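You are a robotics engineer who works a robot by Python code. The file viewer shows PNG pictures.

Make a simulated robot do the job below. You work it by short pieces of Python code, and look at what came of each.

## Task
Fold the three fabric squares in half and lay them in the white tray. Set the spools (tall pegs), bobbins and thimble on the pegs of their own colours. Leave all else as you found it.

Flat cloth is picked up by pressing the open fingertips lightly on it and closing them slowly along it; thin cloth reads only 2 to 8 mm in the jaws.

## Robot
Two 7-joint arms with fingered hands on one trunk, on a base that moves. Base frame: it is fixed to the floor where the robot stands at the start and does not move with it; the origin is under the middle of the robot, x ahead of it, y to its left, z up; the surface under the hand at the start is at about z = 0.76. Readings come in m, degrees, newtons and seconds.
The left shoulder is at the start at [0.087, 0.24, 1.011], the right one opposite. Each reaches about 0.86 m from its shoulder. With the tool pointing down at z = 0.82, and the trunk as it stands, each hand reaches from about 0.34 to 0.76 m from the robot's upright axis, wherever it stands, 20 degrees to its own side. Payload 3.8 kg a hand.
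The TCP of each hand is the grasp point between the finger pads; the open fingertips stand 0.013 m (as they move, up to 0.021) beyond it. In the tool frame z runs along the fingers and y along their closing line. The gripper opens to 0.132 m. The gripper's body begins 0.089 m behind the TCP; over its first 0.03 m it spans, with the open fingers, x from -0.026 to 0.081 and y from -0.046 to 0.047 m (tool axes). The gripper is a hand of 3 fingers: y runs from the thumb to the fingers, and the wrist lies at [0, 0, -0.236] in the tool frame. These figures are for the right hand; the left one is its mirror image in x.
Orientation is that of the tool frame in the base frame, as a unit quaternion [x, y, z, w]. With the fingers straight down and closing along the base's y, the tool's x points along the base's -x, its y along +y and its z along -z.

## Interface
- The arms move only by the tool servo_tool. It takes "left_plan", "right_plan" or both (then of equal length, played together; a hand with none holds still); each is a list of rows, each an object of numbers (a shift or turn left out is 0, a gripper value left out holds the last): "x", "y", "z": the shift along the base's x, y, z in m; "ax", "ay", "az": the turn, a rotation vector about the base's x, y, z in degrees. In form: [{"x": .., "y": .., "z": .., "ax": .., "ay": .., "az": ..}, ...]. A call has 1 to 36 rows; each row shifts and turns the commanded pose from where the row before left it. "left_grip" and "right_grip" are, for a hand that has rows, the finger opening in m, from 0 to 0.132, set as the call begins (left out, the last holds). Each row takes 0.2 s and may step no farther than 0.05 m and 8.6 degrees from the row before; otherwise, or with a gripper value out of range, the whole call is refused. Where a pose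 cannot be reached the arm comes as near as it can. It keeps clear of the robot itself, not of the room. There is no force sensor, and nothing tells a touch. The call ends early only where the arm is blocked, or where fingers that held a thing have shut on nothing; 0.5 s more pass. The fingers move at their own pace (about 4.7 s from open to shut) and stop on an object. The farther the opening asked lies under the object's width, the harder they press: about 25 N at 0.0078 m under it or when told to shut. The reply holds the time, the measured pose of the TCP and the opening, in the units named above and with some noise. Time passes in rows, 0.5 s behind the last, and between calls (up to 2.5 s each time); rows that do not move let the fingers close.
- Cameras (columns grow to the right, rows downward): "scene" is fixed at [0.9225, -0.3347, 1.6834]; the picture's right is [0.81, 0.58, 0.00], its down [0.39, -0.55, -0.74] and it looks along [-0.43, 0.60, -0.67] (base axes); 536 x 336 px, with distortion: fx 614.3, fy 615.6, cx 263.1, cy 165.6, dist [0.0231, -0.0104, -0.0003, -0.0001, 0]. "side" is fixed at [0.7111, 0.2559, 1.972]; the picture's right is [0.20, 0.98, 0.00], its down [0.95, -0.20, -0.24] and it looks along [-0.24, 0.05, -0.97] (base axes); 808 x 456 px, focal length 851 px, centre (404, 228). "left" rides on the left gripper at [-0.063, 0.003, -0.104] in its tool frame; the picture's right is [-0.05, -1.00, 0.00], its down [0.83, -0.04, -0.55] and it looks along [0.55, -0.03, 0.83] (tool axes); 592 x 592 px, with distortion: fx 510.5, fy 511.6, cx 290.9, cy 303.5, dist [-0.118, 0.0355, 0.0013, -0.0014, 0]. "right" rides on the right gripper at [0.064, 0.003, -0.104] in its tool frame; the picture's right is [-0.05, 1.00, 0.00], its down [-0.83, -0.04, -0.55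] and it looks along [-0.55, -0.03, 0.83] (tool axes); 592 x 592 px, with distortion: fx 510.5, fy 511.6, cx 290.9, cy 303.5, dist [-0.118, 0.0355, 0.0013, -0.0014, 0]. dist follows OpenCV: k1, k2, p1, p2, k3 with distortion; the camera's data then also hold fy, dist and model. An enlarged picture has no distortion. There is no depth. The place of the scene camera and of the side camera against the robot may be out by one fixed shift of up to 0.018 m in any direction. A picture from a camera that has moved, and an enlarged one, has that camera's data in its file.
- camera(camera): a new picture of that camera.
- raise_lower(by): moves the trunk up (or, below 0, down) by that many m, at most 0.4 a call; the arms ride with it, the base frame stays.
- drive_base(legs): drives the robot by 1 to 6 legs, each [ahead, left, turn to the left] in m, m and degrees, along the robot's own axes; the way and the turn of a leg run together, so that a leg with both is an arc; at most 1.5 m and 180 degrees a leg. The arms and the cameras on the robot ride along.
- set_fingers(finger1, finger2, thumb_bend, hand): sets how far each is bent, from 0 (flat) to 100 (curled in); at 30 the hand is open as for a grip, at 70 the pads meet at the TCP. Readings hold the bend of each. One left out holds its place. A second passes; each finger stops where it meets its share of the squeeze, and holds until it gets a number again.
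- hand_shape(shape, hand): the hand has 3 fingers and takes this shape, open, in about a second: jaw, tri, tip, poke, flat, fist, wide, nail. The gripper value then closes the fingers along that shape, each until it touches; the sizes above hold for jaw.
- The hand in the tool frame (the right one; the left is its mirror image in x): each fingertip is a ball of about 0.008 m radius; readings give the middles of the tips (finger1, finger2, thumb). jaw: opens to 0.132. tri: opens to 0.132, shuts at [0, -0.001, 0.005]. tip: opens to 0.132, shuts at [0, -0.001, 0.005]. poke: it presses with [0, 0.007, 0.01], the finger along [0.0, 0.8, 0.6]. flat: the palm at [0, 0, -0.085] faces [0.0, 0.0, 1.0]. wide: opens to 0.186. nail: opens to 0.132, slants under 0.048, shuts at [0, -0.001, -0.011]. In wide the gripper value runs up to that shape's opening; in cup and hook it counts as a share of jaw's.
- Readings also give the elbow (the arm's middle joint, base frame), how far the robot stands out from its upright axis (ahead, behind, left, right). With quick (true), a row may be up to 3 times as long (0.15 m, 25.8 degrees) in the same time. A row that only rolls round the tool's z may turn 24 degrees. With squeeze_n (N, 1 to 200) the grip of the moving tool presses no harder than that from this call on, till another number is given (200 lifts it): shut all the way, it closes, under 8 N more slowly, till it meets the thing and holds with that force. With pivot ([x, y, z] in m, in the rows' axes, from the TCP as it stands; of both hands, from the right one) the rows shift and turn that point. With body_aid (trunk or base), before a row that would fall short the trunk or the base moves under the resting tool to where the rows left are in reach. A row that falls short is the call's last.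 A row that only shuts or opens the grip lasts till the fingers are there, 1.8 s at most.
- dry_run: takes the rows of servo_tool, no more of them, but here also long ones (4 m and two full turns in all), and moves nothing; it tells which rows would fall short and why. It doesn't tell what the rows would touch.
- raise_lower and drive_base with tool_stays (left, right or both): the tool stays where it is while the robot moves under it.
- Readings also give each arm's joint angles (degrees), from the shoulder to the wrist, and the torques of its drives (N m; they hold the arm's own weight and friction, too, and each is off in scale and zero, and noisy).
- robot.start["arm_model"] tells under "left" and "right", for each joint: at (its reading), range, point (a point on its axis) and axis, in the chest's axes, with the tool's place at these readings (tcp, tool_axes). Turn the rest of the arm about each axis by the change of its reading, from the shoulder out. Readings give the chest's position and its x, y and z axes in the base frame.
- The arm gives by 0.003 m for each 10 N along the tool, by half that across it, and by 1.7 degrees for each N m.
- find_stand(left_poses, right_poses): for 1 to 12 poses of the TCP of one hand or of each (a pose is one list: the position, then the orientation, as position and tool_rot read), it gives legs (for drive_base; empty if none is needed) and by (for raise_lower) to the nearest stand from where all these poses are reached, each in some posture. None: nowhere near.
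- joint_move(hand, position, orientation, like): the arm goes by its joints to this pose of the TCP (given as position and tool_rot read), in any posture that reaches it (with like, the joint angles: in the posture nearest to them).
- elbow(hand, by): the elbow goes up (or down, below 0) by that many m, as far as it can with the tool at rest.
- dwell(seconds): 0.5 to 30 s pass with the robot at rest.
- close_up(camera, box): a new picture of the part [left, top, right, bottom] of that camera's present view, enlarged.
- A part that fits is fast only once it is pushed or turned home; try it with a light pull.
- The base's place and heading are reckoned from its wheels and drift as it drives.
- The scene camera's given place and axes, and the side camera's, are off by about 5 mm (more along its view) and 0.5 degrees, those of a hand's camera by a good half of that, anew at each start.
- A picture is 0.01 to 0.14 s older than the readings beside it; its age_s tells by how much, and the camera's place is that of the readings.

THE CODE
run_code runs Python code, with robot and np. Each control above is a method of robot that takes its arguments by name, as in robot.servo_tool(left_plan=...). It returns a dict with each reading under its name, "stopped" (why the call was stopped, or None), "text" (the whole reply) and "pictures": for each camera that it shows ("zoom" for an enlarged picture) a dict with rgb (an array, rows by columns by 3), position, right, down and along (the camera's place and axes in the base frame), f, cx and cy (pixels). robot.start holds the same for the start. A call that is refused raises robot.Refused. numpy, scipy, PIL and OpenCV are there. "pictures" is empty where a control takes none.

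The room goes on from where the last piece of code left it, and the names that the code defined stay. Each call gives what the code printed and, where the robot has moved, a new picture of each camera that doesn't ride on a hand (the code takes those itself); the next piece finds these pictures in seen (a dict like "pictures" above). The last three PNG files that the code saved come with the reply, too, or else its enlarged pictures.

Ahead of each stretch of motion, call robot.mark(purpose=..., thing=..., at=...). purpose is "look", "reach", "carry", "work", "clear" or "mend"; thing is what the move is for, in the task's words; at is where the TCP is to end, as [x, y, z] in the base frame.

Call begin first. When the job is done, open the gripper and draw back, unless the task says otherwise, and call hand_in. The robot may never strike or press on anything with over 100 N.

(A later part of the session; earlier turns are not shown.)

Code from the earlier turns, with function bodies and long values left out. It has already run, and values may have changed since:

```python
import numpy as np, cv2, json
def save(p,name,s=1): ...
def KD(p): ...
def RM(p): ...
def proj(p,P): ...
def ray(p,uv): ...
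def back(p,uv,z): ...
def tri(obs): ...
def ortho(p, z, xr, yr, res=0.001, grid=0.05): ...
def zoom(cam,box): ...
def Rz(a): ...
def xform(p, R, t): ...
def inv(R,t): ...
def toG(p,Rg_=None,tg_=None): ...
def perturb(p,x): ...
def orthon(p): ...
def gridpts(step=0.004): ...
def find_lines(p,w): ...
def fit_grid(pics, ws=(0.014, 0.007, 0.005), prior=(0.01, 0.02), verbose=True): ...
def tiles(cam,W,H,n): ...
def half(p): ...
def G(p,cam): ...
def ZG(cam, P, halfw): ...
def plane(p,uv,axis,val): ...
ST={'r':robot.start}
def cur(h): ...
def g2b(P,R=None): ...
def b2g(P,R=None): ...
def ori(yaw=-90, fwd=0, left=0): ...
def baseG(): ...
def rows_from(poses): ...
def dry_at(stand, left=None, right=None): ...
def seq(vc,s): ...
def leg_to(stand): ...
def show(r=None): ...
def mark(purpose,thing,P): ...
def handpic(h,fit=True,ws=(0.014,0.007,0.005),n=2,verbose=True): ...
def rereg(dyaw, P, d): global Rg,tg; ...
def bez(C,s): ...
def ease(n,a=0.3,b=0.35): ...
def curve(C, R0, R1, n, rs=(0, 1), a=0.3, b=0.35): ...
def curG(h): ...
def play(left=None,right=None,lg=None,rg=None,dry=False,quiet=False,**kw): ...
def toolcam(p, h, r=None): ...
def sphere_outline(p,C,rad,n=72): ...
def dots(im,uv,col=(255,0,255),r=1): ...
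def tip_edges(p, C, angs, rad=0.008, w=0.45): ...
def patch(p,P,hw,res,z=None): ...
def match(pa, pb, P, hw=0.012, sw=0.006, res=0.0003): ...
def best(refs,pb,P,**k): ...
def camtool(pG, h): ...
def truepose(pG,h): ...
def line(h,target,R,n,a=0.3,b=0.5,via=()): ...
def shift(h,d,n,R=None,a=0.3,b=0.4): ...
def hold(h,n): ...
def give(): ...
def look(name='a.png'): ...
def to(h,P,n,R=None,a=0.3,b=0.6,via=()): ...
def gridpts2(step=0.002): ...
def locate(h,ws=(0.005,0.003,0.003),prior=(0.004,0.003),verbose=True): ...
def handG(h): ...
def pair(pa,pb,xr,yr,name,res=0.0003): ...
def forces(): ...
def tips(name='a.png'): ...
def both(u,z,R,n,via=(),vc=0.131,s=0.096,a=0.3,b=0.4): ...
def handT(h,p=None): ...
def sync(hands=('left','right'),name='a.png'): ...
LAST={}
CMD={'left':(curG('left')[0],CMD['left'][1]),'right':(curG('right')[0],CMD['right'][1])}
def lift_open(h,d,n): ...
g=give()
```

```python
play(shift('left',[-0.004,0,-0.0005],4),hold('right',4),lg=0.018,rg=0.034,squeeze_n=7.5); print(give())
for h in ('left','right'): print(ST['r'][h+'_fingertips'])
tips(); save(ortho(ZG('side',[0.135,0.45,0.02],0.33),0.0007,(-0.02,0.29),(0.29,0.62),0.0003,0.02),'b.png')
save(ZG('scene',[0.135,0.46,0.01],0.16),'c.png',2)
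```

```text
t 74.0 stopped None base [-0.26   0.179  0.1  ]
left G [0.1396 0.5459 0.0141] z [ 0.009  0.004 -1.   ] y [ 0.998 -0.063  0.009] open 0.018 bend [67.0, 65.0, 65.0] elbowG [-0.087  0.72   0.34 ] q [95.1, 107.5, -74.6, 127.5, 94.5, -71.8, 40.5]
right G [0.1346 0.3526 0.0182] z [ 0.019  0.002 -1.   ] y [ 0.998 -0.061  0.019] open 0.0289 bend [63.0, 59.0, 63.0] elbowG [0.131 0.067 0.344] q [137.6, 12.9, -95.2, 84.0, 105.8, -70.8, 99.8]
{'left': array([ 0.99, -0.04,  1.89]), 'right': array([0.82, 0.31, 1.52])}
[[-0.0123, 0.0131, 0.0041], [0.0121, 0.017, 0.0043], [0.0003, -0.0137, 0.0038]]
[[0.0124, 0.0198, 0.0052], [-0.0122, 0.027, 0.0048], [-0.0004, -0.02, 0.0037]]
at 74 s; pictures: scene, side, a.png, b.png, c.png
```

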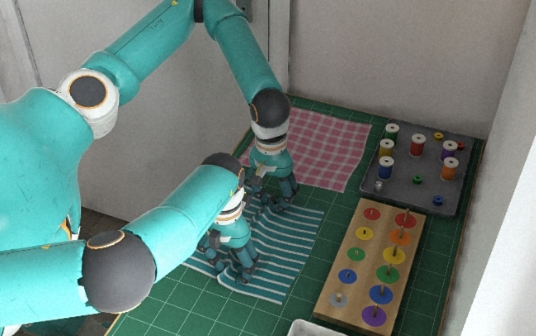

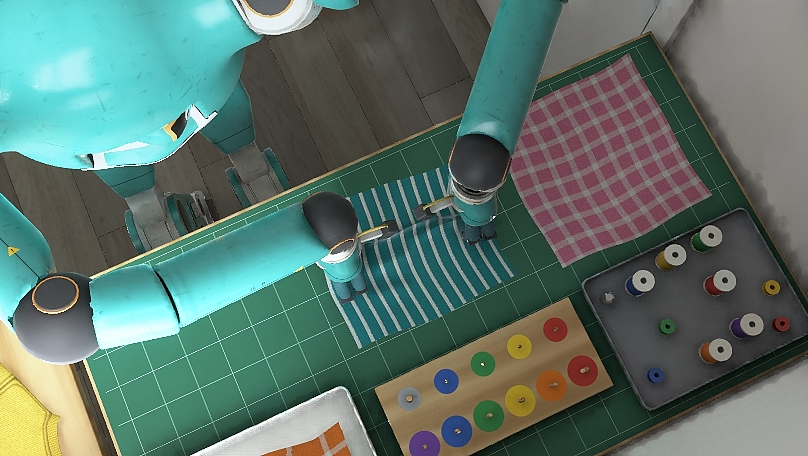

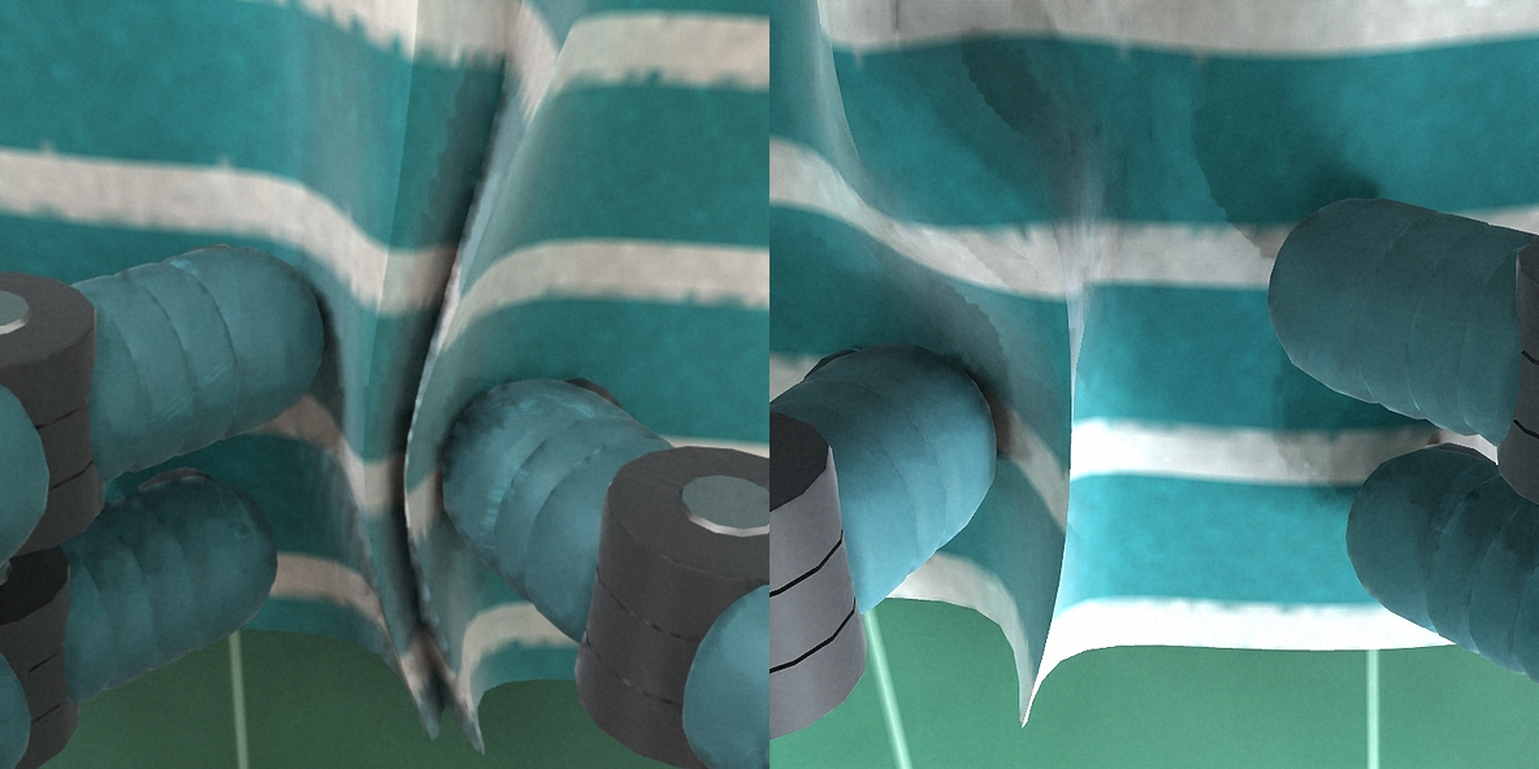

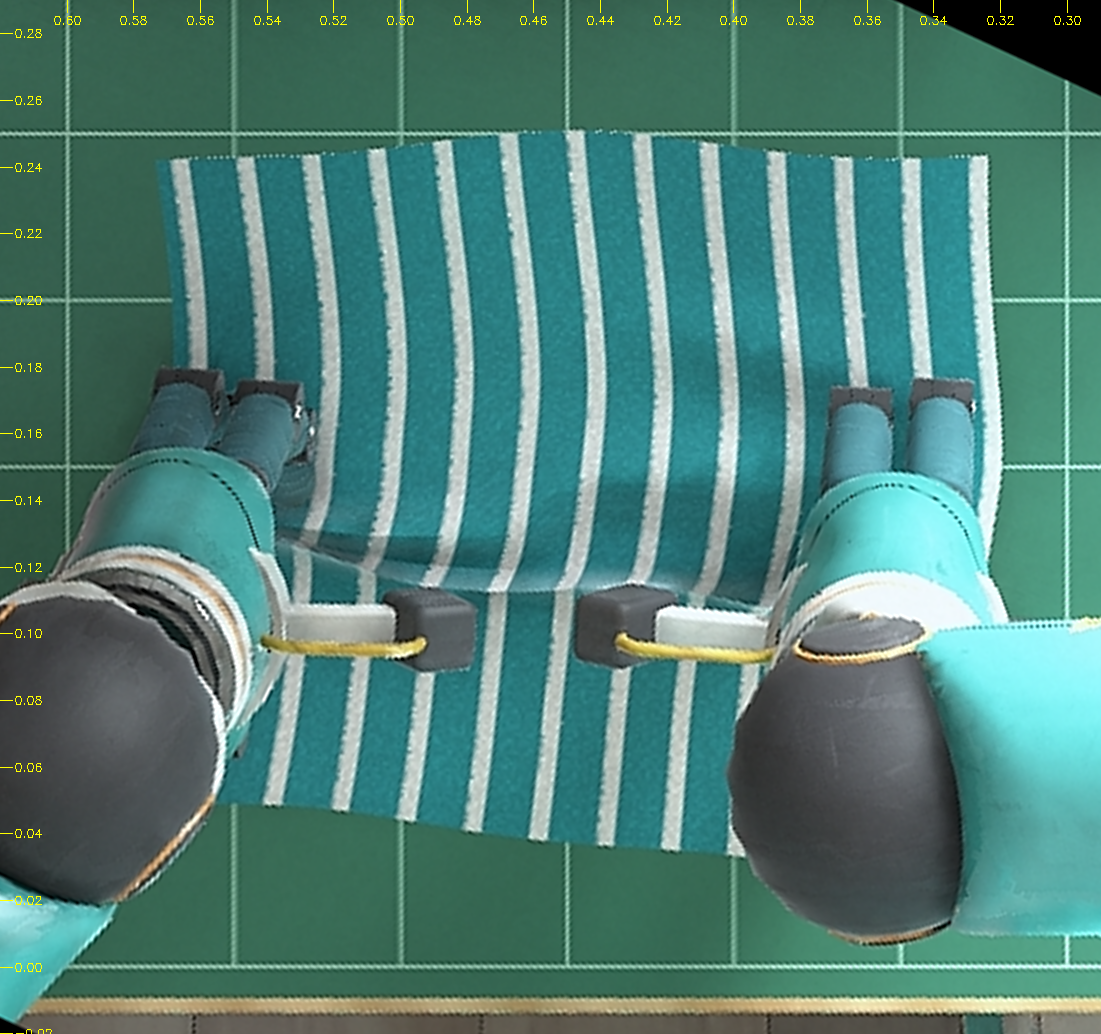

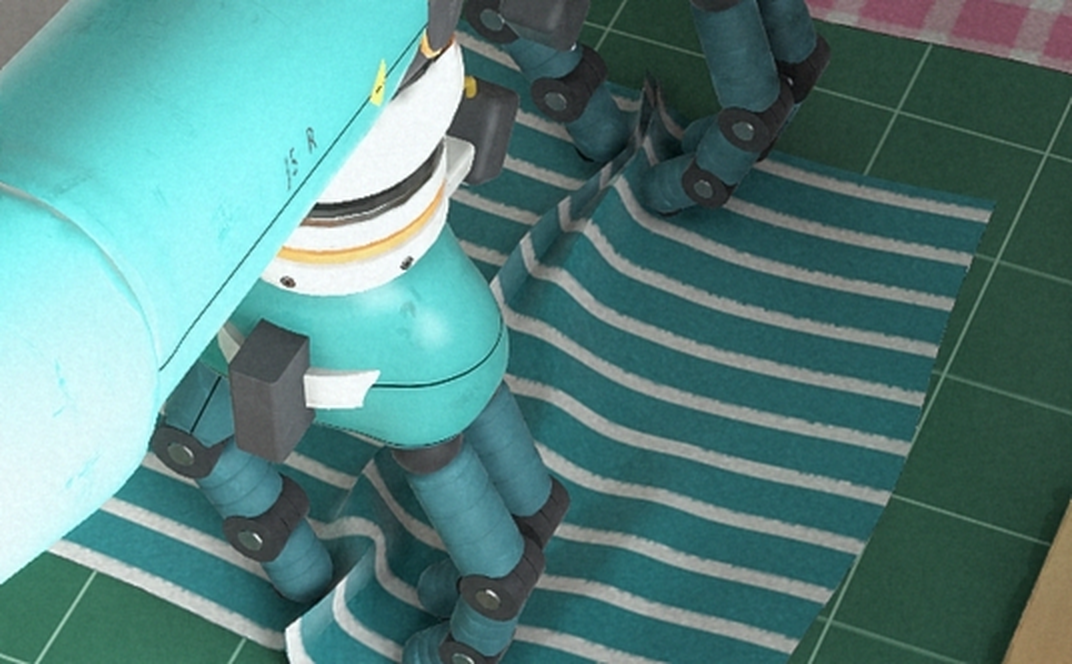

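```python
play(None,shift('right',[-0.003,0,0],3),rg=0.016,squeeze_n=7.5,quiet=True); print(give(),ST['r']['stopped'],ST['r']['right_fingertips'])
mark('mend','striped fabric square',[0.14,0.545,0.035])
play(shift('left',[0,0,0.024],5),shift('right',[0,0,0.0015],5),lg=0.03,rg=0.002,squeeze_n=8); print(give())
for h in ('left','right'): print(ST['r'][h+'_fingertips'])
sync(('left',),'c.png')
tips(); zs=ZG('scene',[0.135,0.53,0.01],0.08); save(zs,'b.png',2)
save(ortho(LAST['left'],0.016,(0.08,0.19),(0.48,0.60),0.00015,0.01),'c.png')
```

```text
{'left': array([0.52, 0.17, 2.79]), 'right': array([-0.04,  0.07,  0.22])} None [[0.012, 0.0118, 0.0022], [-0.0121, 0.0168, 0.0033], [0.0001, -0.0116, 0.0016]]
t 76.9 stopped None base [-0.26   0.179  0.1  ]
left G [0.1379 0.5465 0.0366] z [ 0.002  0.001 -1.   ] y [ 0.998 -0.061  0.002] open 0.0307 bend [61.0, 61.0, 61.0] elbowG [-0.093  0.721  0.346] q [96.8, 108.9, -72.4, 127.5, 97.9, -75.0, 39.4]
right G [0.131  0.3525 0.0185] z [ 0.013  0.002 -1.   ] y [ 0.998 -0.061  0.013] open 0.0091 bend [71.0, 69.0, 69.0] elbowG [0.131 0.066 0.345] q [137.7, 13.0, -95.1, 84.6, 105.9, -70.8, 100.3]
{'left': array([-0.72,  0.56,  0.39]), 'right': array([0.2 , 0.22, 0.32])}
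[[-0.0117, 0.0228, 0.0049], [0.0122, 0.0232, 0.0047], [0.0007, -0.0246, 0.0036]]
[[0.0113, 0.0082, 0.0033], [-0.0118, 0.0118, 0.0028], [0.0001, -0.0068, 0.0006]]
n 78 med|r| mm 0.013 rot deg [ 0.06 -0.32  0.07] shift mm [ 0.5 -0.4 -0.4] sd [0.6 0.5 0.6]
left true [0.1328 0.5455 0.0357] OFF [-5.8  -0.43 -0.46] z [ 0.006  -0.0069 -1.    ] y [ 0.9982 -0.0602  0.0064]
at 77 s; pictures: scene, side, a.png, b.png, c.png
```

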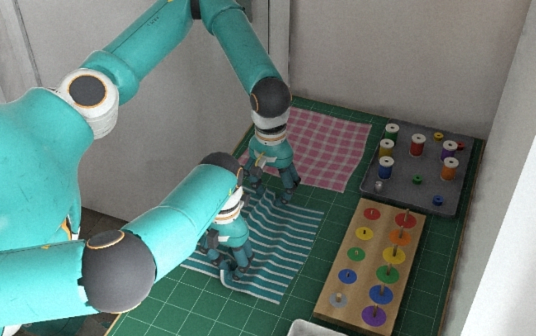

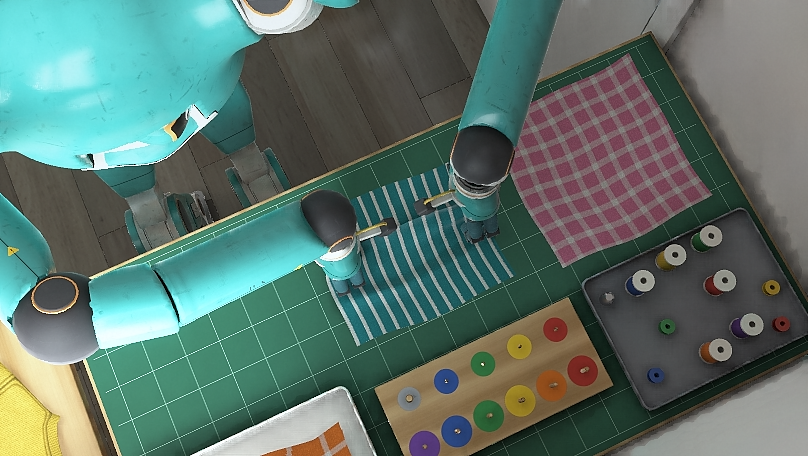

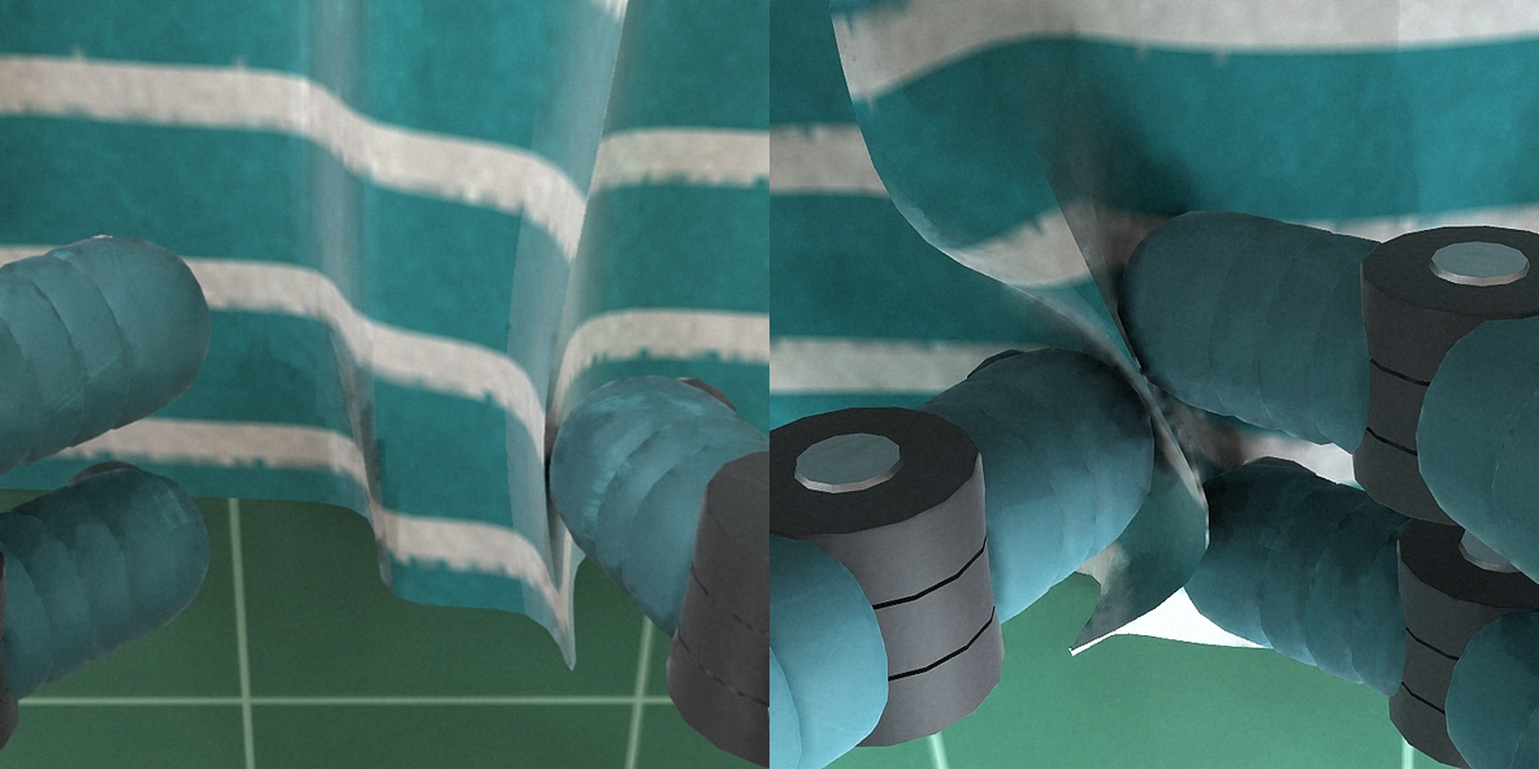

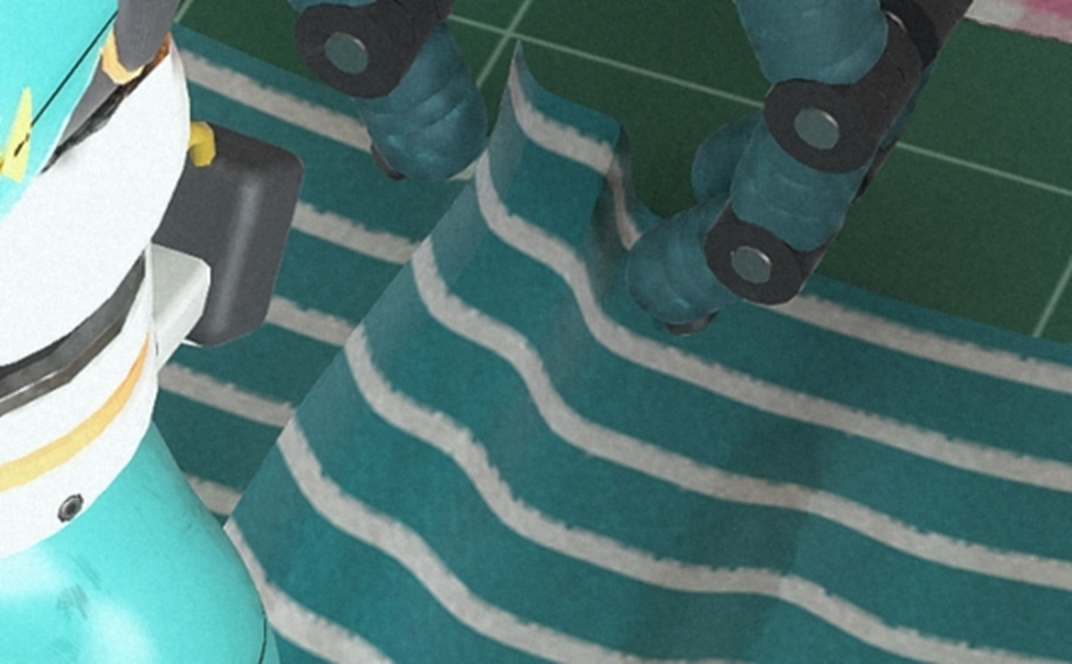

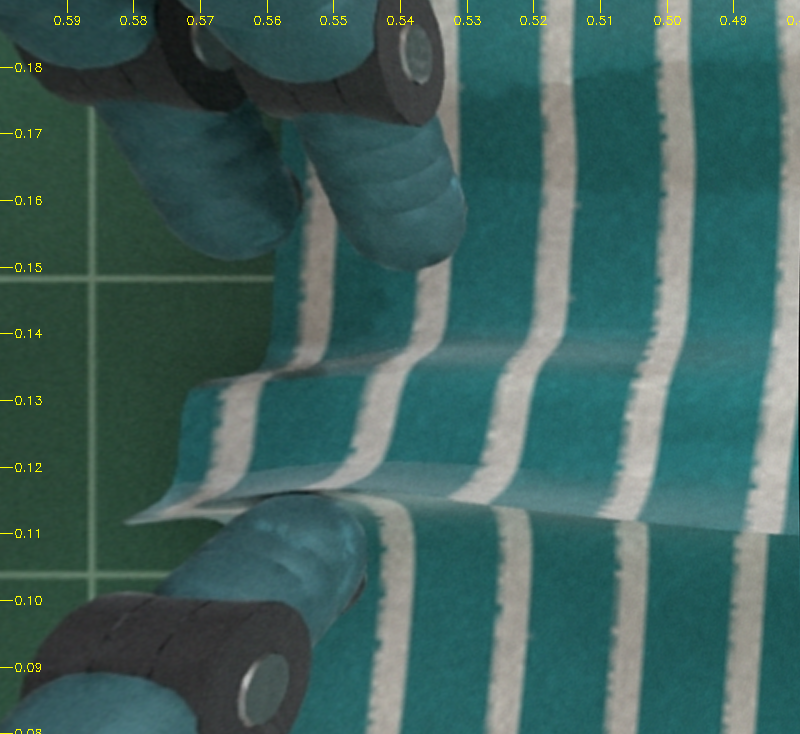

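```python
zl_=perturb(toG(half(zoom('left',[170,130,430,390]))),np.zeros(6)); 
for k in ('position','right','down','along'): zl_[k]=LAST['left'][k]
for a,b in (((573,668),(520,40)),((393,592),(615,122)),((355,508),(650,212)),((530,618),(535,85))):
    print(tri([(zl_,np.array(a)/1.3),(zs,np.array(b)/2)]))
sc=ZG('scene',[0.13,0.45,0.0],0.27)
save(ortho(sc,0.0007,(-0.02,0.29),(0.29,0.62),0.0004,0.02),'a.png')
save(ortho(ZG('side',[0.135,0.45,0.02],0.33),0.0007,(-0.02,0.29),(0.29,0.62),0.0004,0.02),'b.png')
pR=handG('right'); save(np.hstack([ortho(LAST['left'],0.0007,(-0.02,0.29),(0.47,0.62),0.0004,0.02),ortho(pR,0.0007,(-0.02,0.29),(0.29,0.43),0.0004,0.02)]),'c.png')
```

```text
(array([0.114 , 0.5709, 0.0291]), [0.00010536313531519934, 0.00010536313531512448])
(array([0.1318, 0.566 , 0.0227]), [3.1628932904248334e-05, 3.1628932904284635e-05])
(array([0.1359, 0.5704, 0.0007]), [0.00015403330222025688, 0.00015403330222027033])
(array([0.1176, 0.5689, 0.023 ]), [0.0002797746573888235, 0.0002797746573887026])
at 77 s; pictures: a.png, b.png, c.png
```

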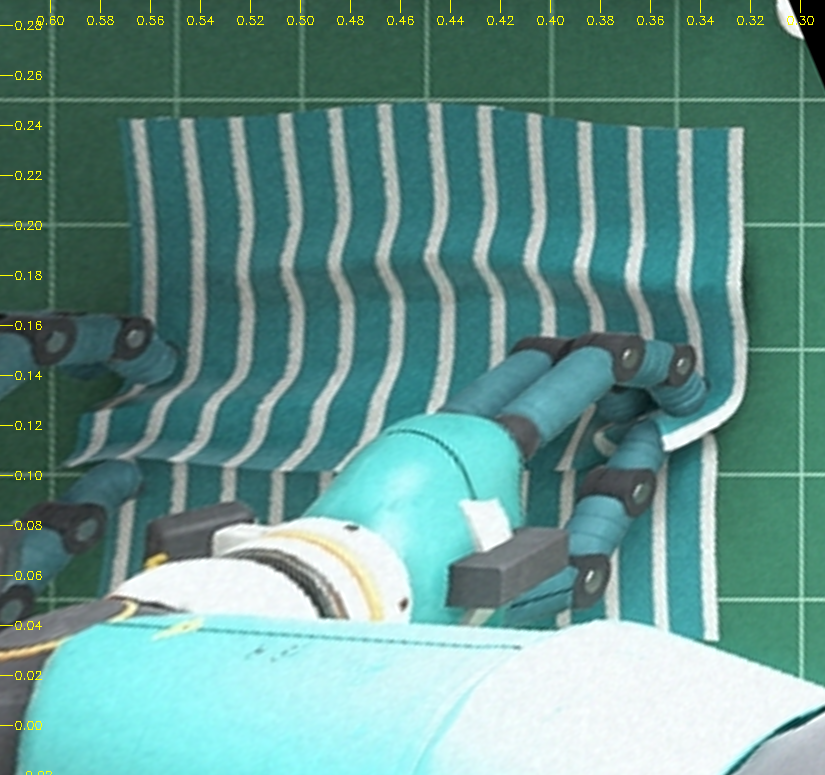

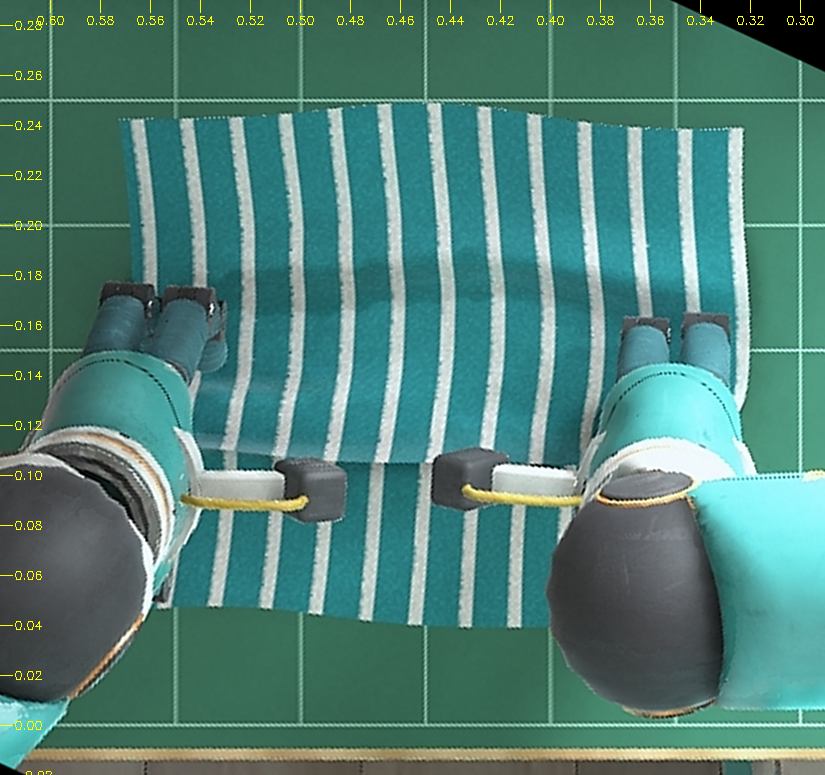

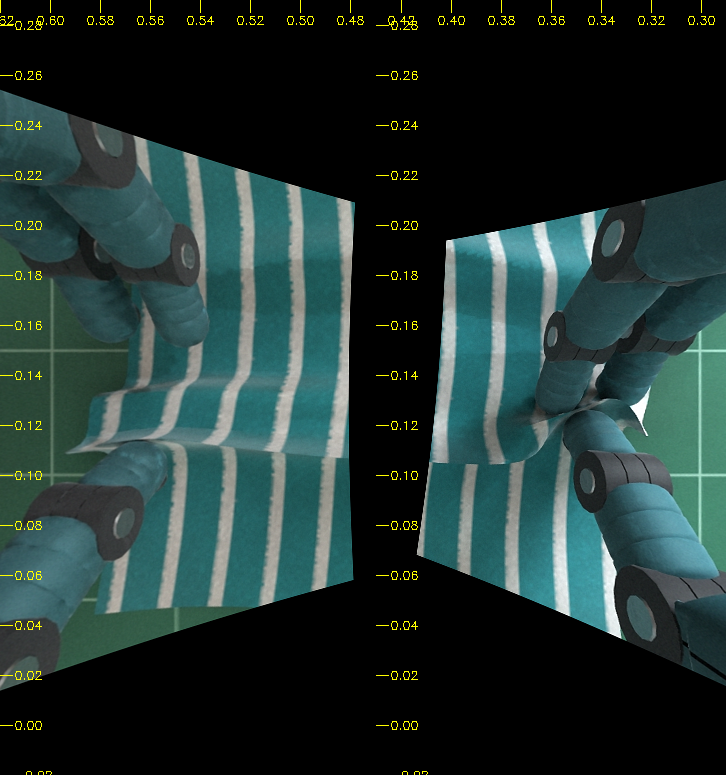

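```python
mark('mend','striped fabric square',[0.137,0.448,0.0125])
play(line('left',[0.1365,0.545,0.024],ori(yaw=-93.4,fwd=0.3,left=0.5),5),line('right',[0.136,0.350,0.0165],ori(yaw=-94,fwd=0.9),5,via=[[0.127,0.350,0.017]]),lg=0.057,rg=0.029,quiet=True); print(give())
play(line('left',[0.1375,0.545,0.0120],ori(yaw=-93.4,fwd=0.1,left=0.5),3),line('right',[0.136,0.350,0.0107],ori(yaw=-94,fwd=0.6),3)); print(give())
for h in ('left','right'): print(ST['r'][h+'_fingertips'])
_=look(); sc=ZG('scene',[0.13,0.45,0.0],0.2); save(sc,'b.png',2)
```

```text
{'left': array([-0.82,  0.5 ,  0.44]), 'right': array([-0.24,  0.15,  0.52])}
t 79.5 stopped None base [-0.26   0.179  0.1  ]
left G [0.1426 0.5463 0.015 ] z [ 0.006  0.005 -1.   ] y [ 0.998 -0.061  0.006] open 0.0564 bend [53.0, 53.0, 53.0] elbowG [-0.084  0.721  0.339] q [94.5, 106.8, -73.6, 126.6, 94.9, -72.4, 40.3]
right G [0.1416 0.3525 0.019 ] z [ 0.013  0.002 -1.   ] y [ 0.998 -0.063  0.013] open 0.0284 bend [61.0, 61.0, 61.0] elbowG [0.133 0.066 0.341] q [137.0, 13.1, -94.9, 82.5, 105.9, -71.5, 98.2]
{'left': array([-0.71,  0.86,  2.54]), 'right': array([-0.24,  0.15,  2.32])}
[[-0.0116, 0.0365, 0.0044], [0.0128, 0.0361, 0.0044], [0.0002, -0.0382, 0.0039]]
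[[0.0126, 0.0222, 0.0049], [-0.0121, 0.0218, 0.005], [-0.0005, -0.0236, 0.004]]
at 79 s; pictures: scene, side, a.png, b.png
```

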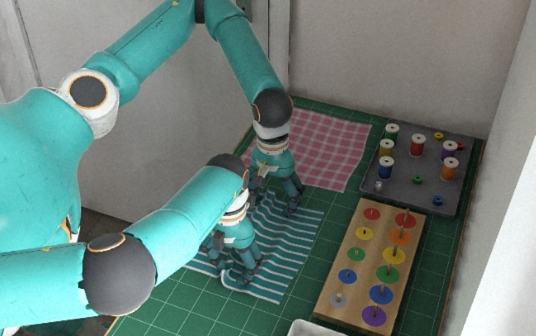

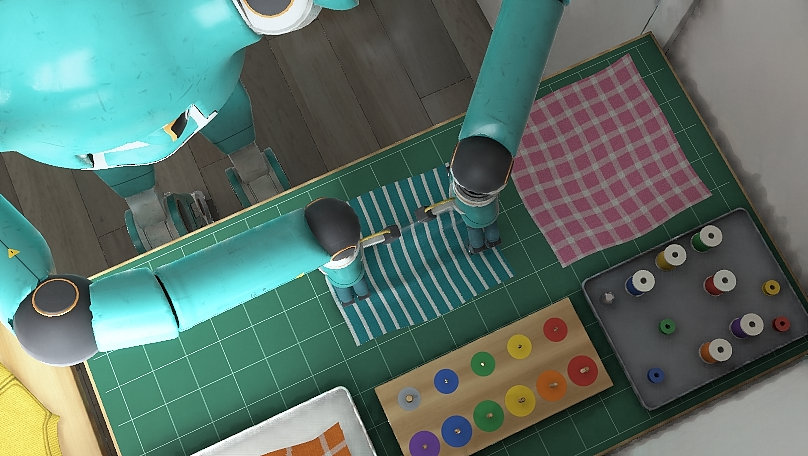

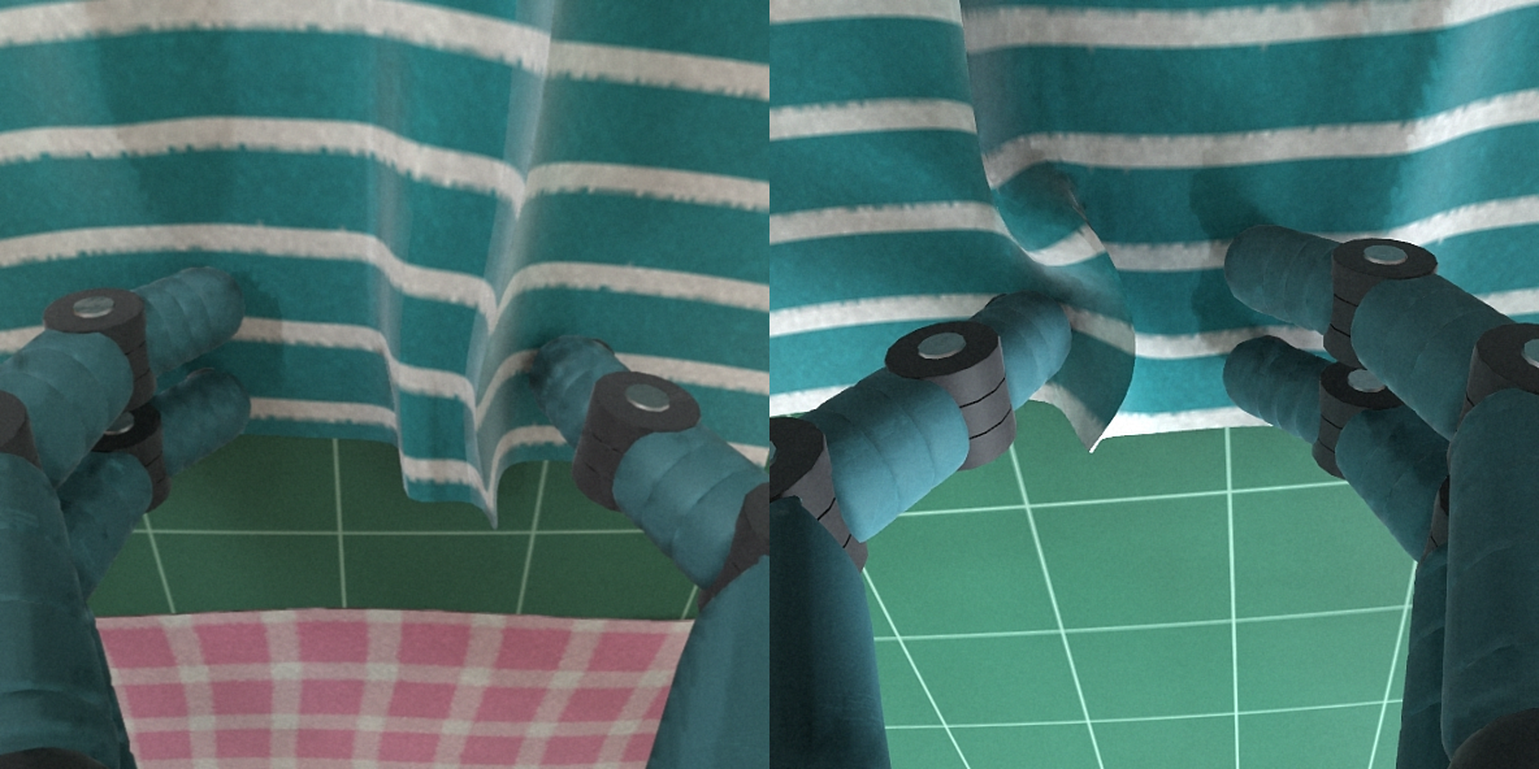

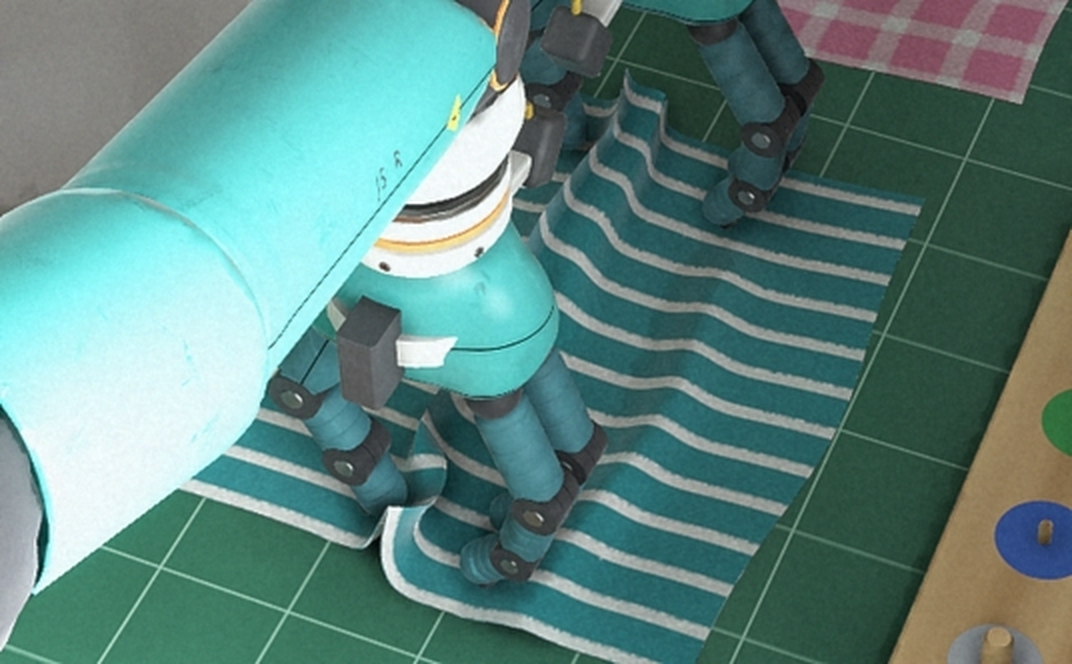

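```python
mark('work','striped fabric square',[0.15,0.448,0.0125])
B=shift('right',[0.005,0,0],3,a=0.1,b=0.1); B=B+[B[-1]]*5
play(shift('left',[0.014,-0.0008,0],8,a=0.1,b=0.1),B,lg=0.018,rg=0.014,squeeze_n=7.5); print(give())
for h in ('left','right'): print(ST['r'][h+'_fingertips'])
tips(); sc=ZG('scene',[0.13,0.45,0.0],0.2); save(sc,'b.png',2)
save(ortho(ZG('side',[0.135,0.45,0.02],0.33),0.0007,(-0.02,0.29),(0.29,0.62),0.0004,0.02),'c.png')
```

```text
t 81.6 stopped None base [-0.26   0.179  0.1  ]
left G [0.1569 0.5446 0.014 ] z [ 0.006  0.005 -1.   ] y [ 0.998 -0.063  0.006] open 0.0154 bend [69.0, 67.0, 66.0] elbowG [-0.073  0.718  0.333] q [94.7, 104.5, -73.1, 123.9, 94.9, -73.3, 39.8]
right G [0.1469 0.3521 0.018 ] z [ 0.01   0.003 -1.   ] y [ 0.998 -0.061  0.01 ] open 0.0101 bend [69.0, 69.0, 67.0] elbowG [0.133 0.065 0.339] q [136.6, 13.1, -94.8, 81.5, 105.9, -71.8, 97.1]
{'left': array([-0.42,  0.  ,  1.54]), 'right': array([ 0.12, -0.17,  1.32])}
[[-0.0122, 0.0107, 0.0027], [0.0127, 0.0142, 0.004], [-0.0006, -0.0118, 0.0021]]
[[0.012, 0.0098, 0.0046], [-0.0119, 0.0111, 0.0041], [0.0009, -0.0128, 0.0032]]
at 82 s; pictures: scene, side, a.png, b.png, c.png
```

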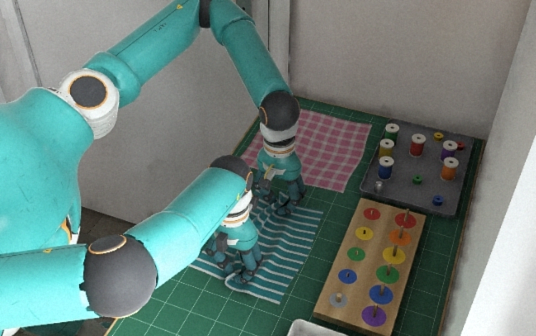

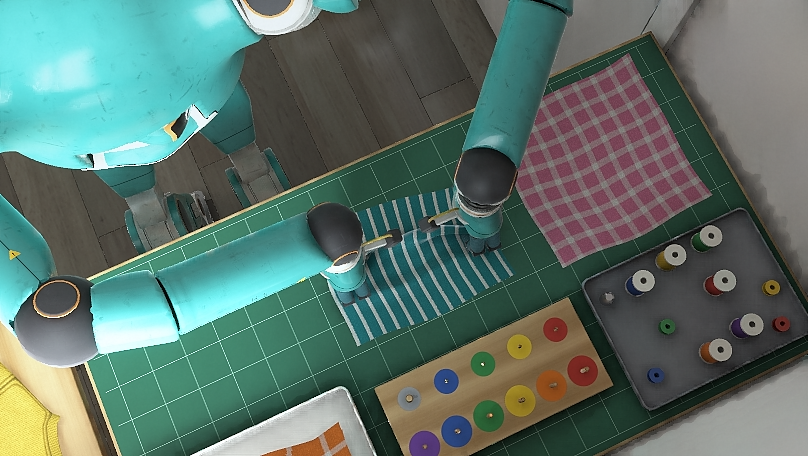

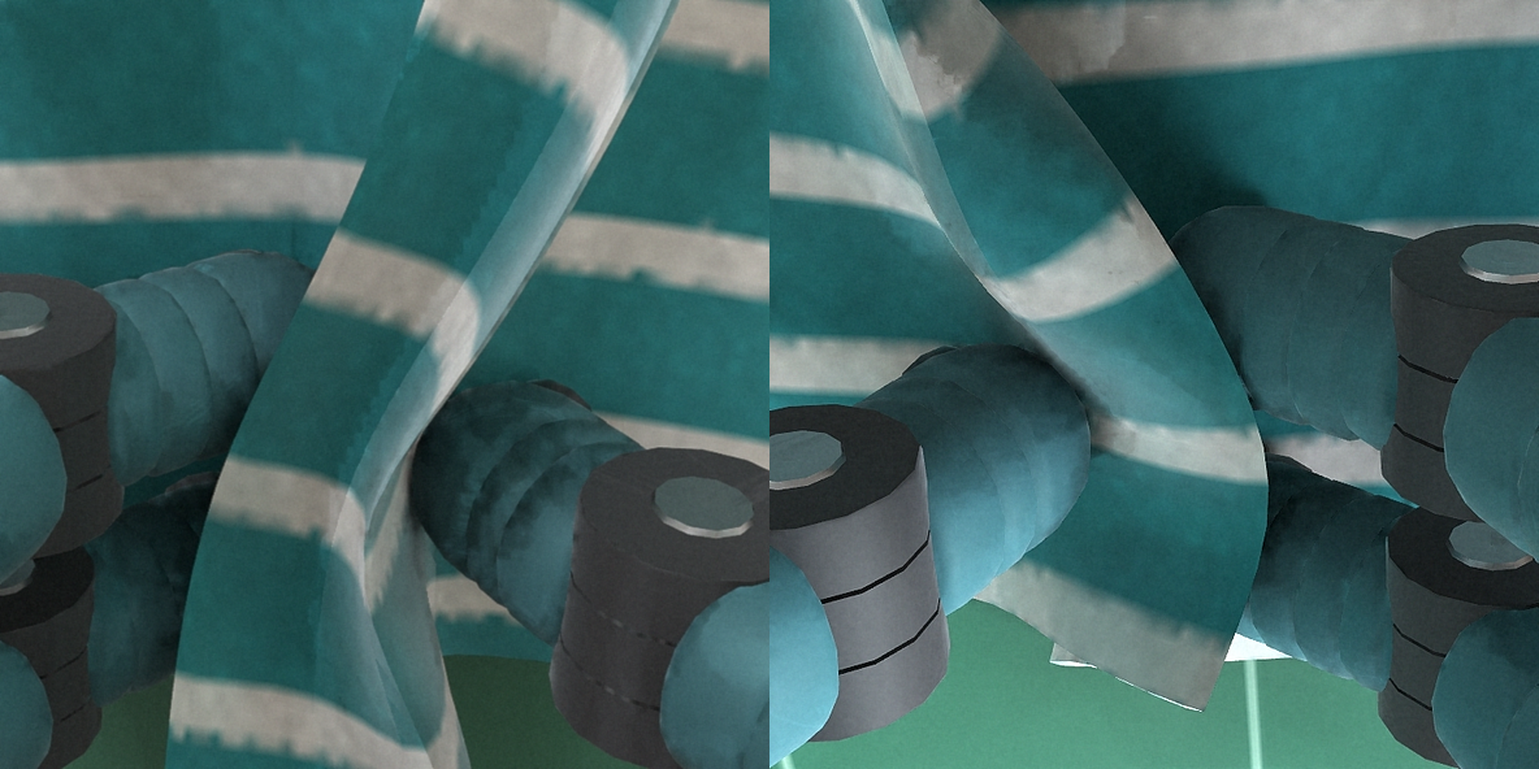

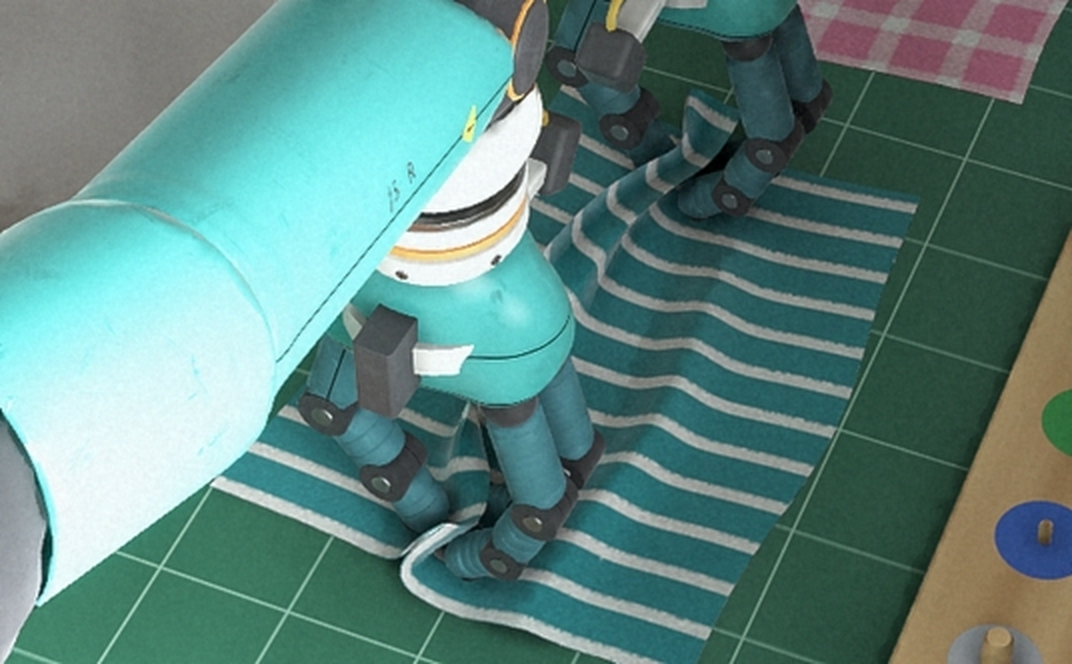

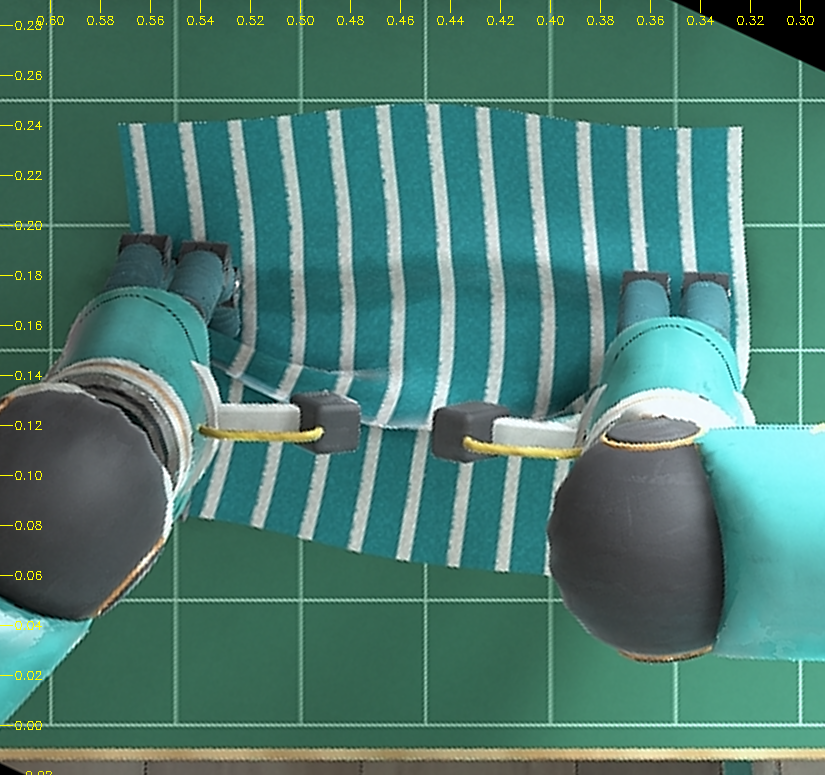

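```python
play(shift('left',[0.005,0,0.0015],4,a=0.1),shift('right',[0.003,0,0.0015],4,a=0.1),lg=0.002,rg=0.002,squeeze_n=8); print(give())
for h in ('left','right'): print(ST['r'][h+'_fingertips'])
tips('b.png')
if min(ST['r']['left_opening'],ST['r']['right_opening'])>0.003 and ST['r']['stopped'] is None:
    mark('work','striped fabric square',[0.15,0.448,0.07])
    play(shift('left',[-0.004,0.001,0.055],8,R=ori(yaw=-93,fwd=2)),shift('right',[0.004,-0.001,0.055],8,R=ori(yaw=-93,fwd=2))); print(give())
    _=look()
```

```text
t 82.9 stopped None base [-0.26   0.179  0.1  ]
left G [0.1616 0.5451 0.0141] z [ 0.002  0.004 -1.   ] y [ 0.998 -0.061  0.002] open 0.0083 bend [71.0, 70.0, 68.0] elbowG [-0.069  0.717  0.331] q [94.8, 103.8, -72.9, 122.8, 95.1, -73.9, 39.4]
right G [0.1506 0.3526 0.0186] z [ 0.01   0.003 -1.   ] y [ 0.998 -0.061  0.01 ] open 0.006 bend [71.0, 71.0, 68.0] elbowG [0.134 0.065 0.338] q [136.4, 13.0, -94.7, 80.8, 106.0, -72.1, 96.4]
{'left': array([-0.7 ,  0.45,  0.14]), 'right': array([0.83, 0.31, 0.42])}
[[-0.0123, 0.0082, 0.0033], [0.012, 0.0098, 0.0031], [-0.0011, -0.0081, 0.0021]]
[[0.0114, 0.0069, 0.0046], [-0.0115, 0.008, 0.0032], [-0.0003, -0.0086, 0.002]]
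t 85.5 stopped None base [-0.26   0.179  0.1  ]
left G [0.1579 0.5457 0.0688] z [ 0.031 -0.004 -1.   ] y [ 0.998 -0.055  0.031] open 0.0022 bend [71.0, 70.0, 70.0] elbowG [-0.091  0.719  0.348] q [99.0, 108.3, -68.3, 124.4, 100.9, -79.1, 38.3]
right G [0.1541 0.3518 0.0734] z [ 0.032  0.004 -0.999] y [ 0.999 -0.043  0.032] open 0.005 bend [71.0, 71.0, 68.0] elbowG [0.127 0.059 0.371] q [141.4, 15.5, -91.7, 81.1, 109.4, -76.0, 94.4]
{'left': array([-0.45,  0.11, -0.16]), 'right': array([0.33, 0.5 , 0.22])}
at 87 s; pictures: scene, side, b.png, a.png
```

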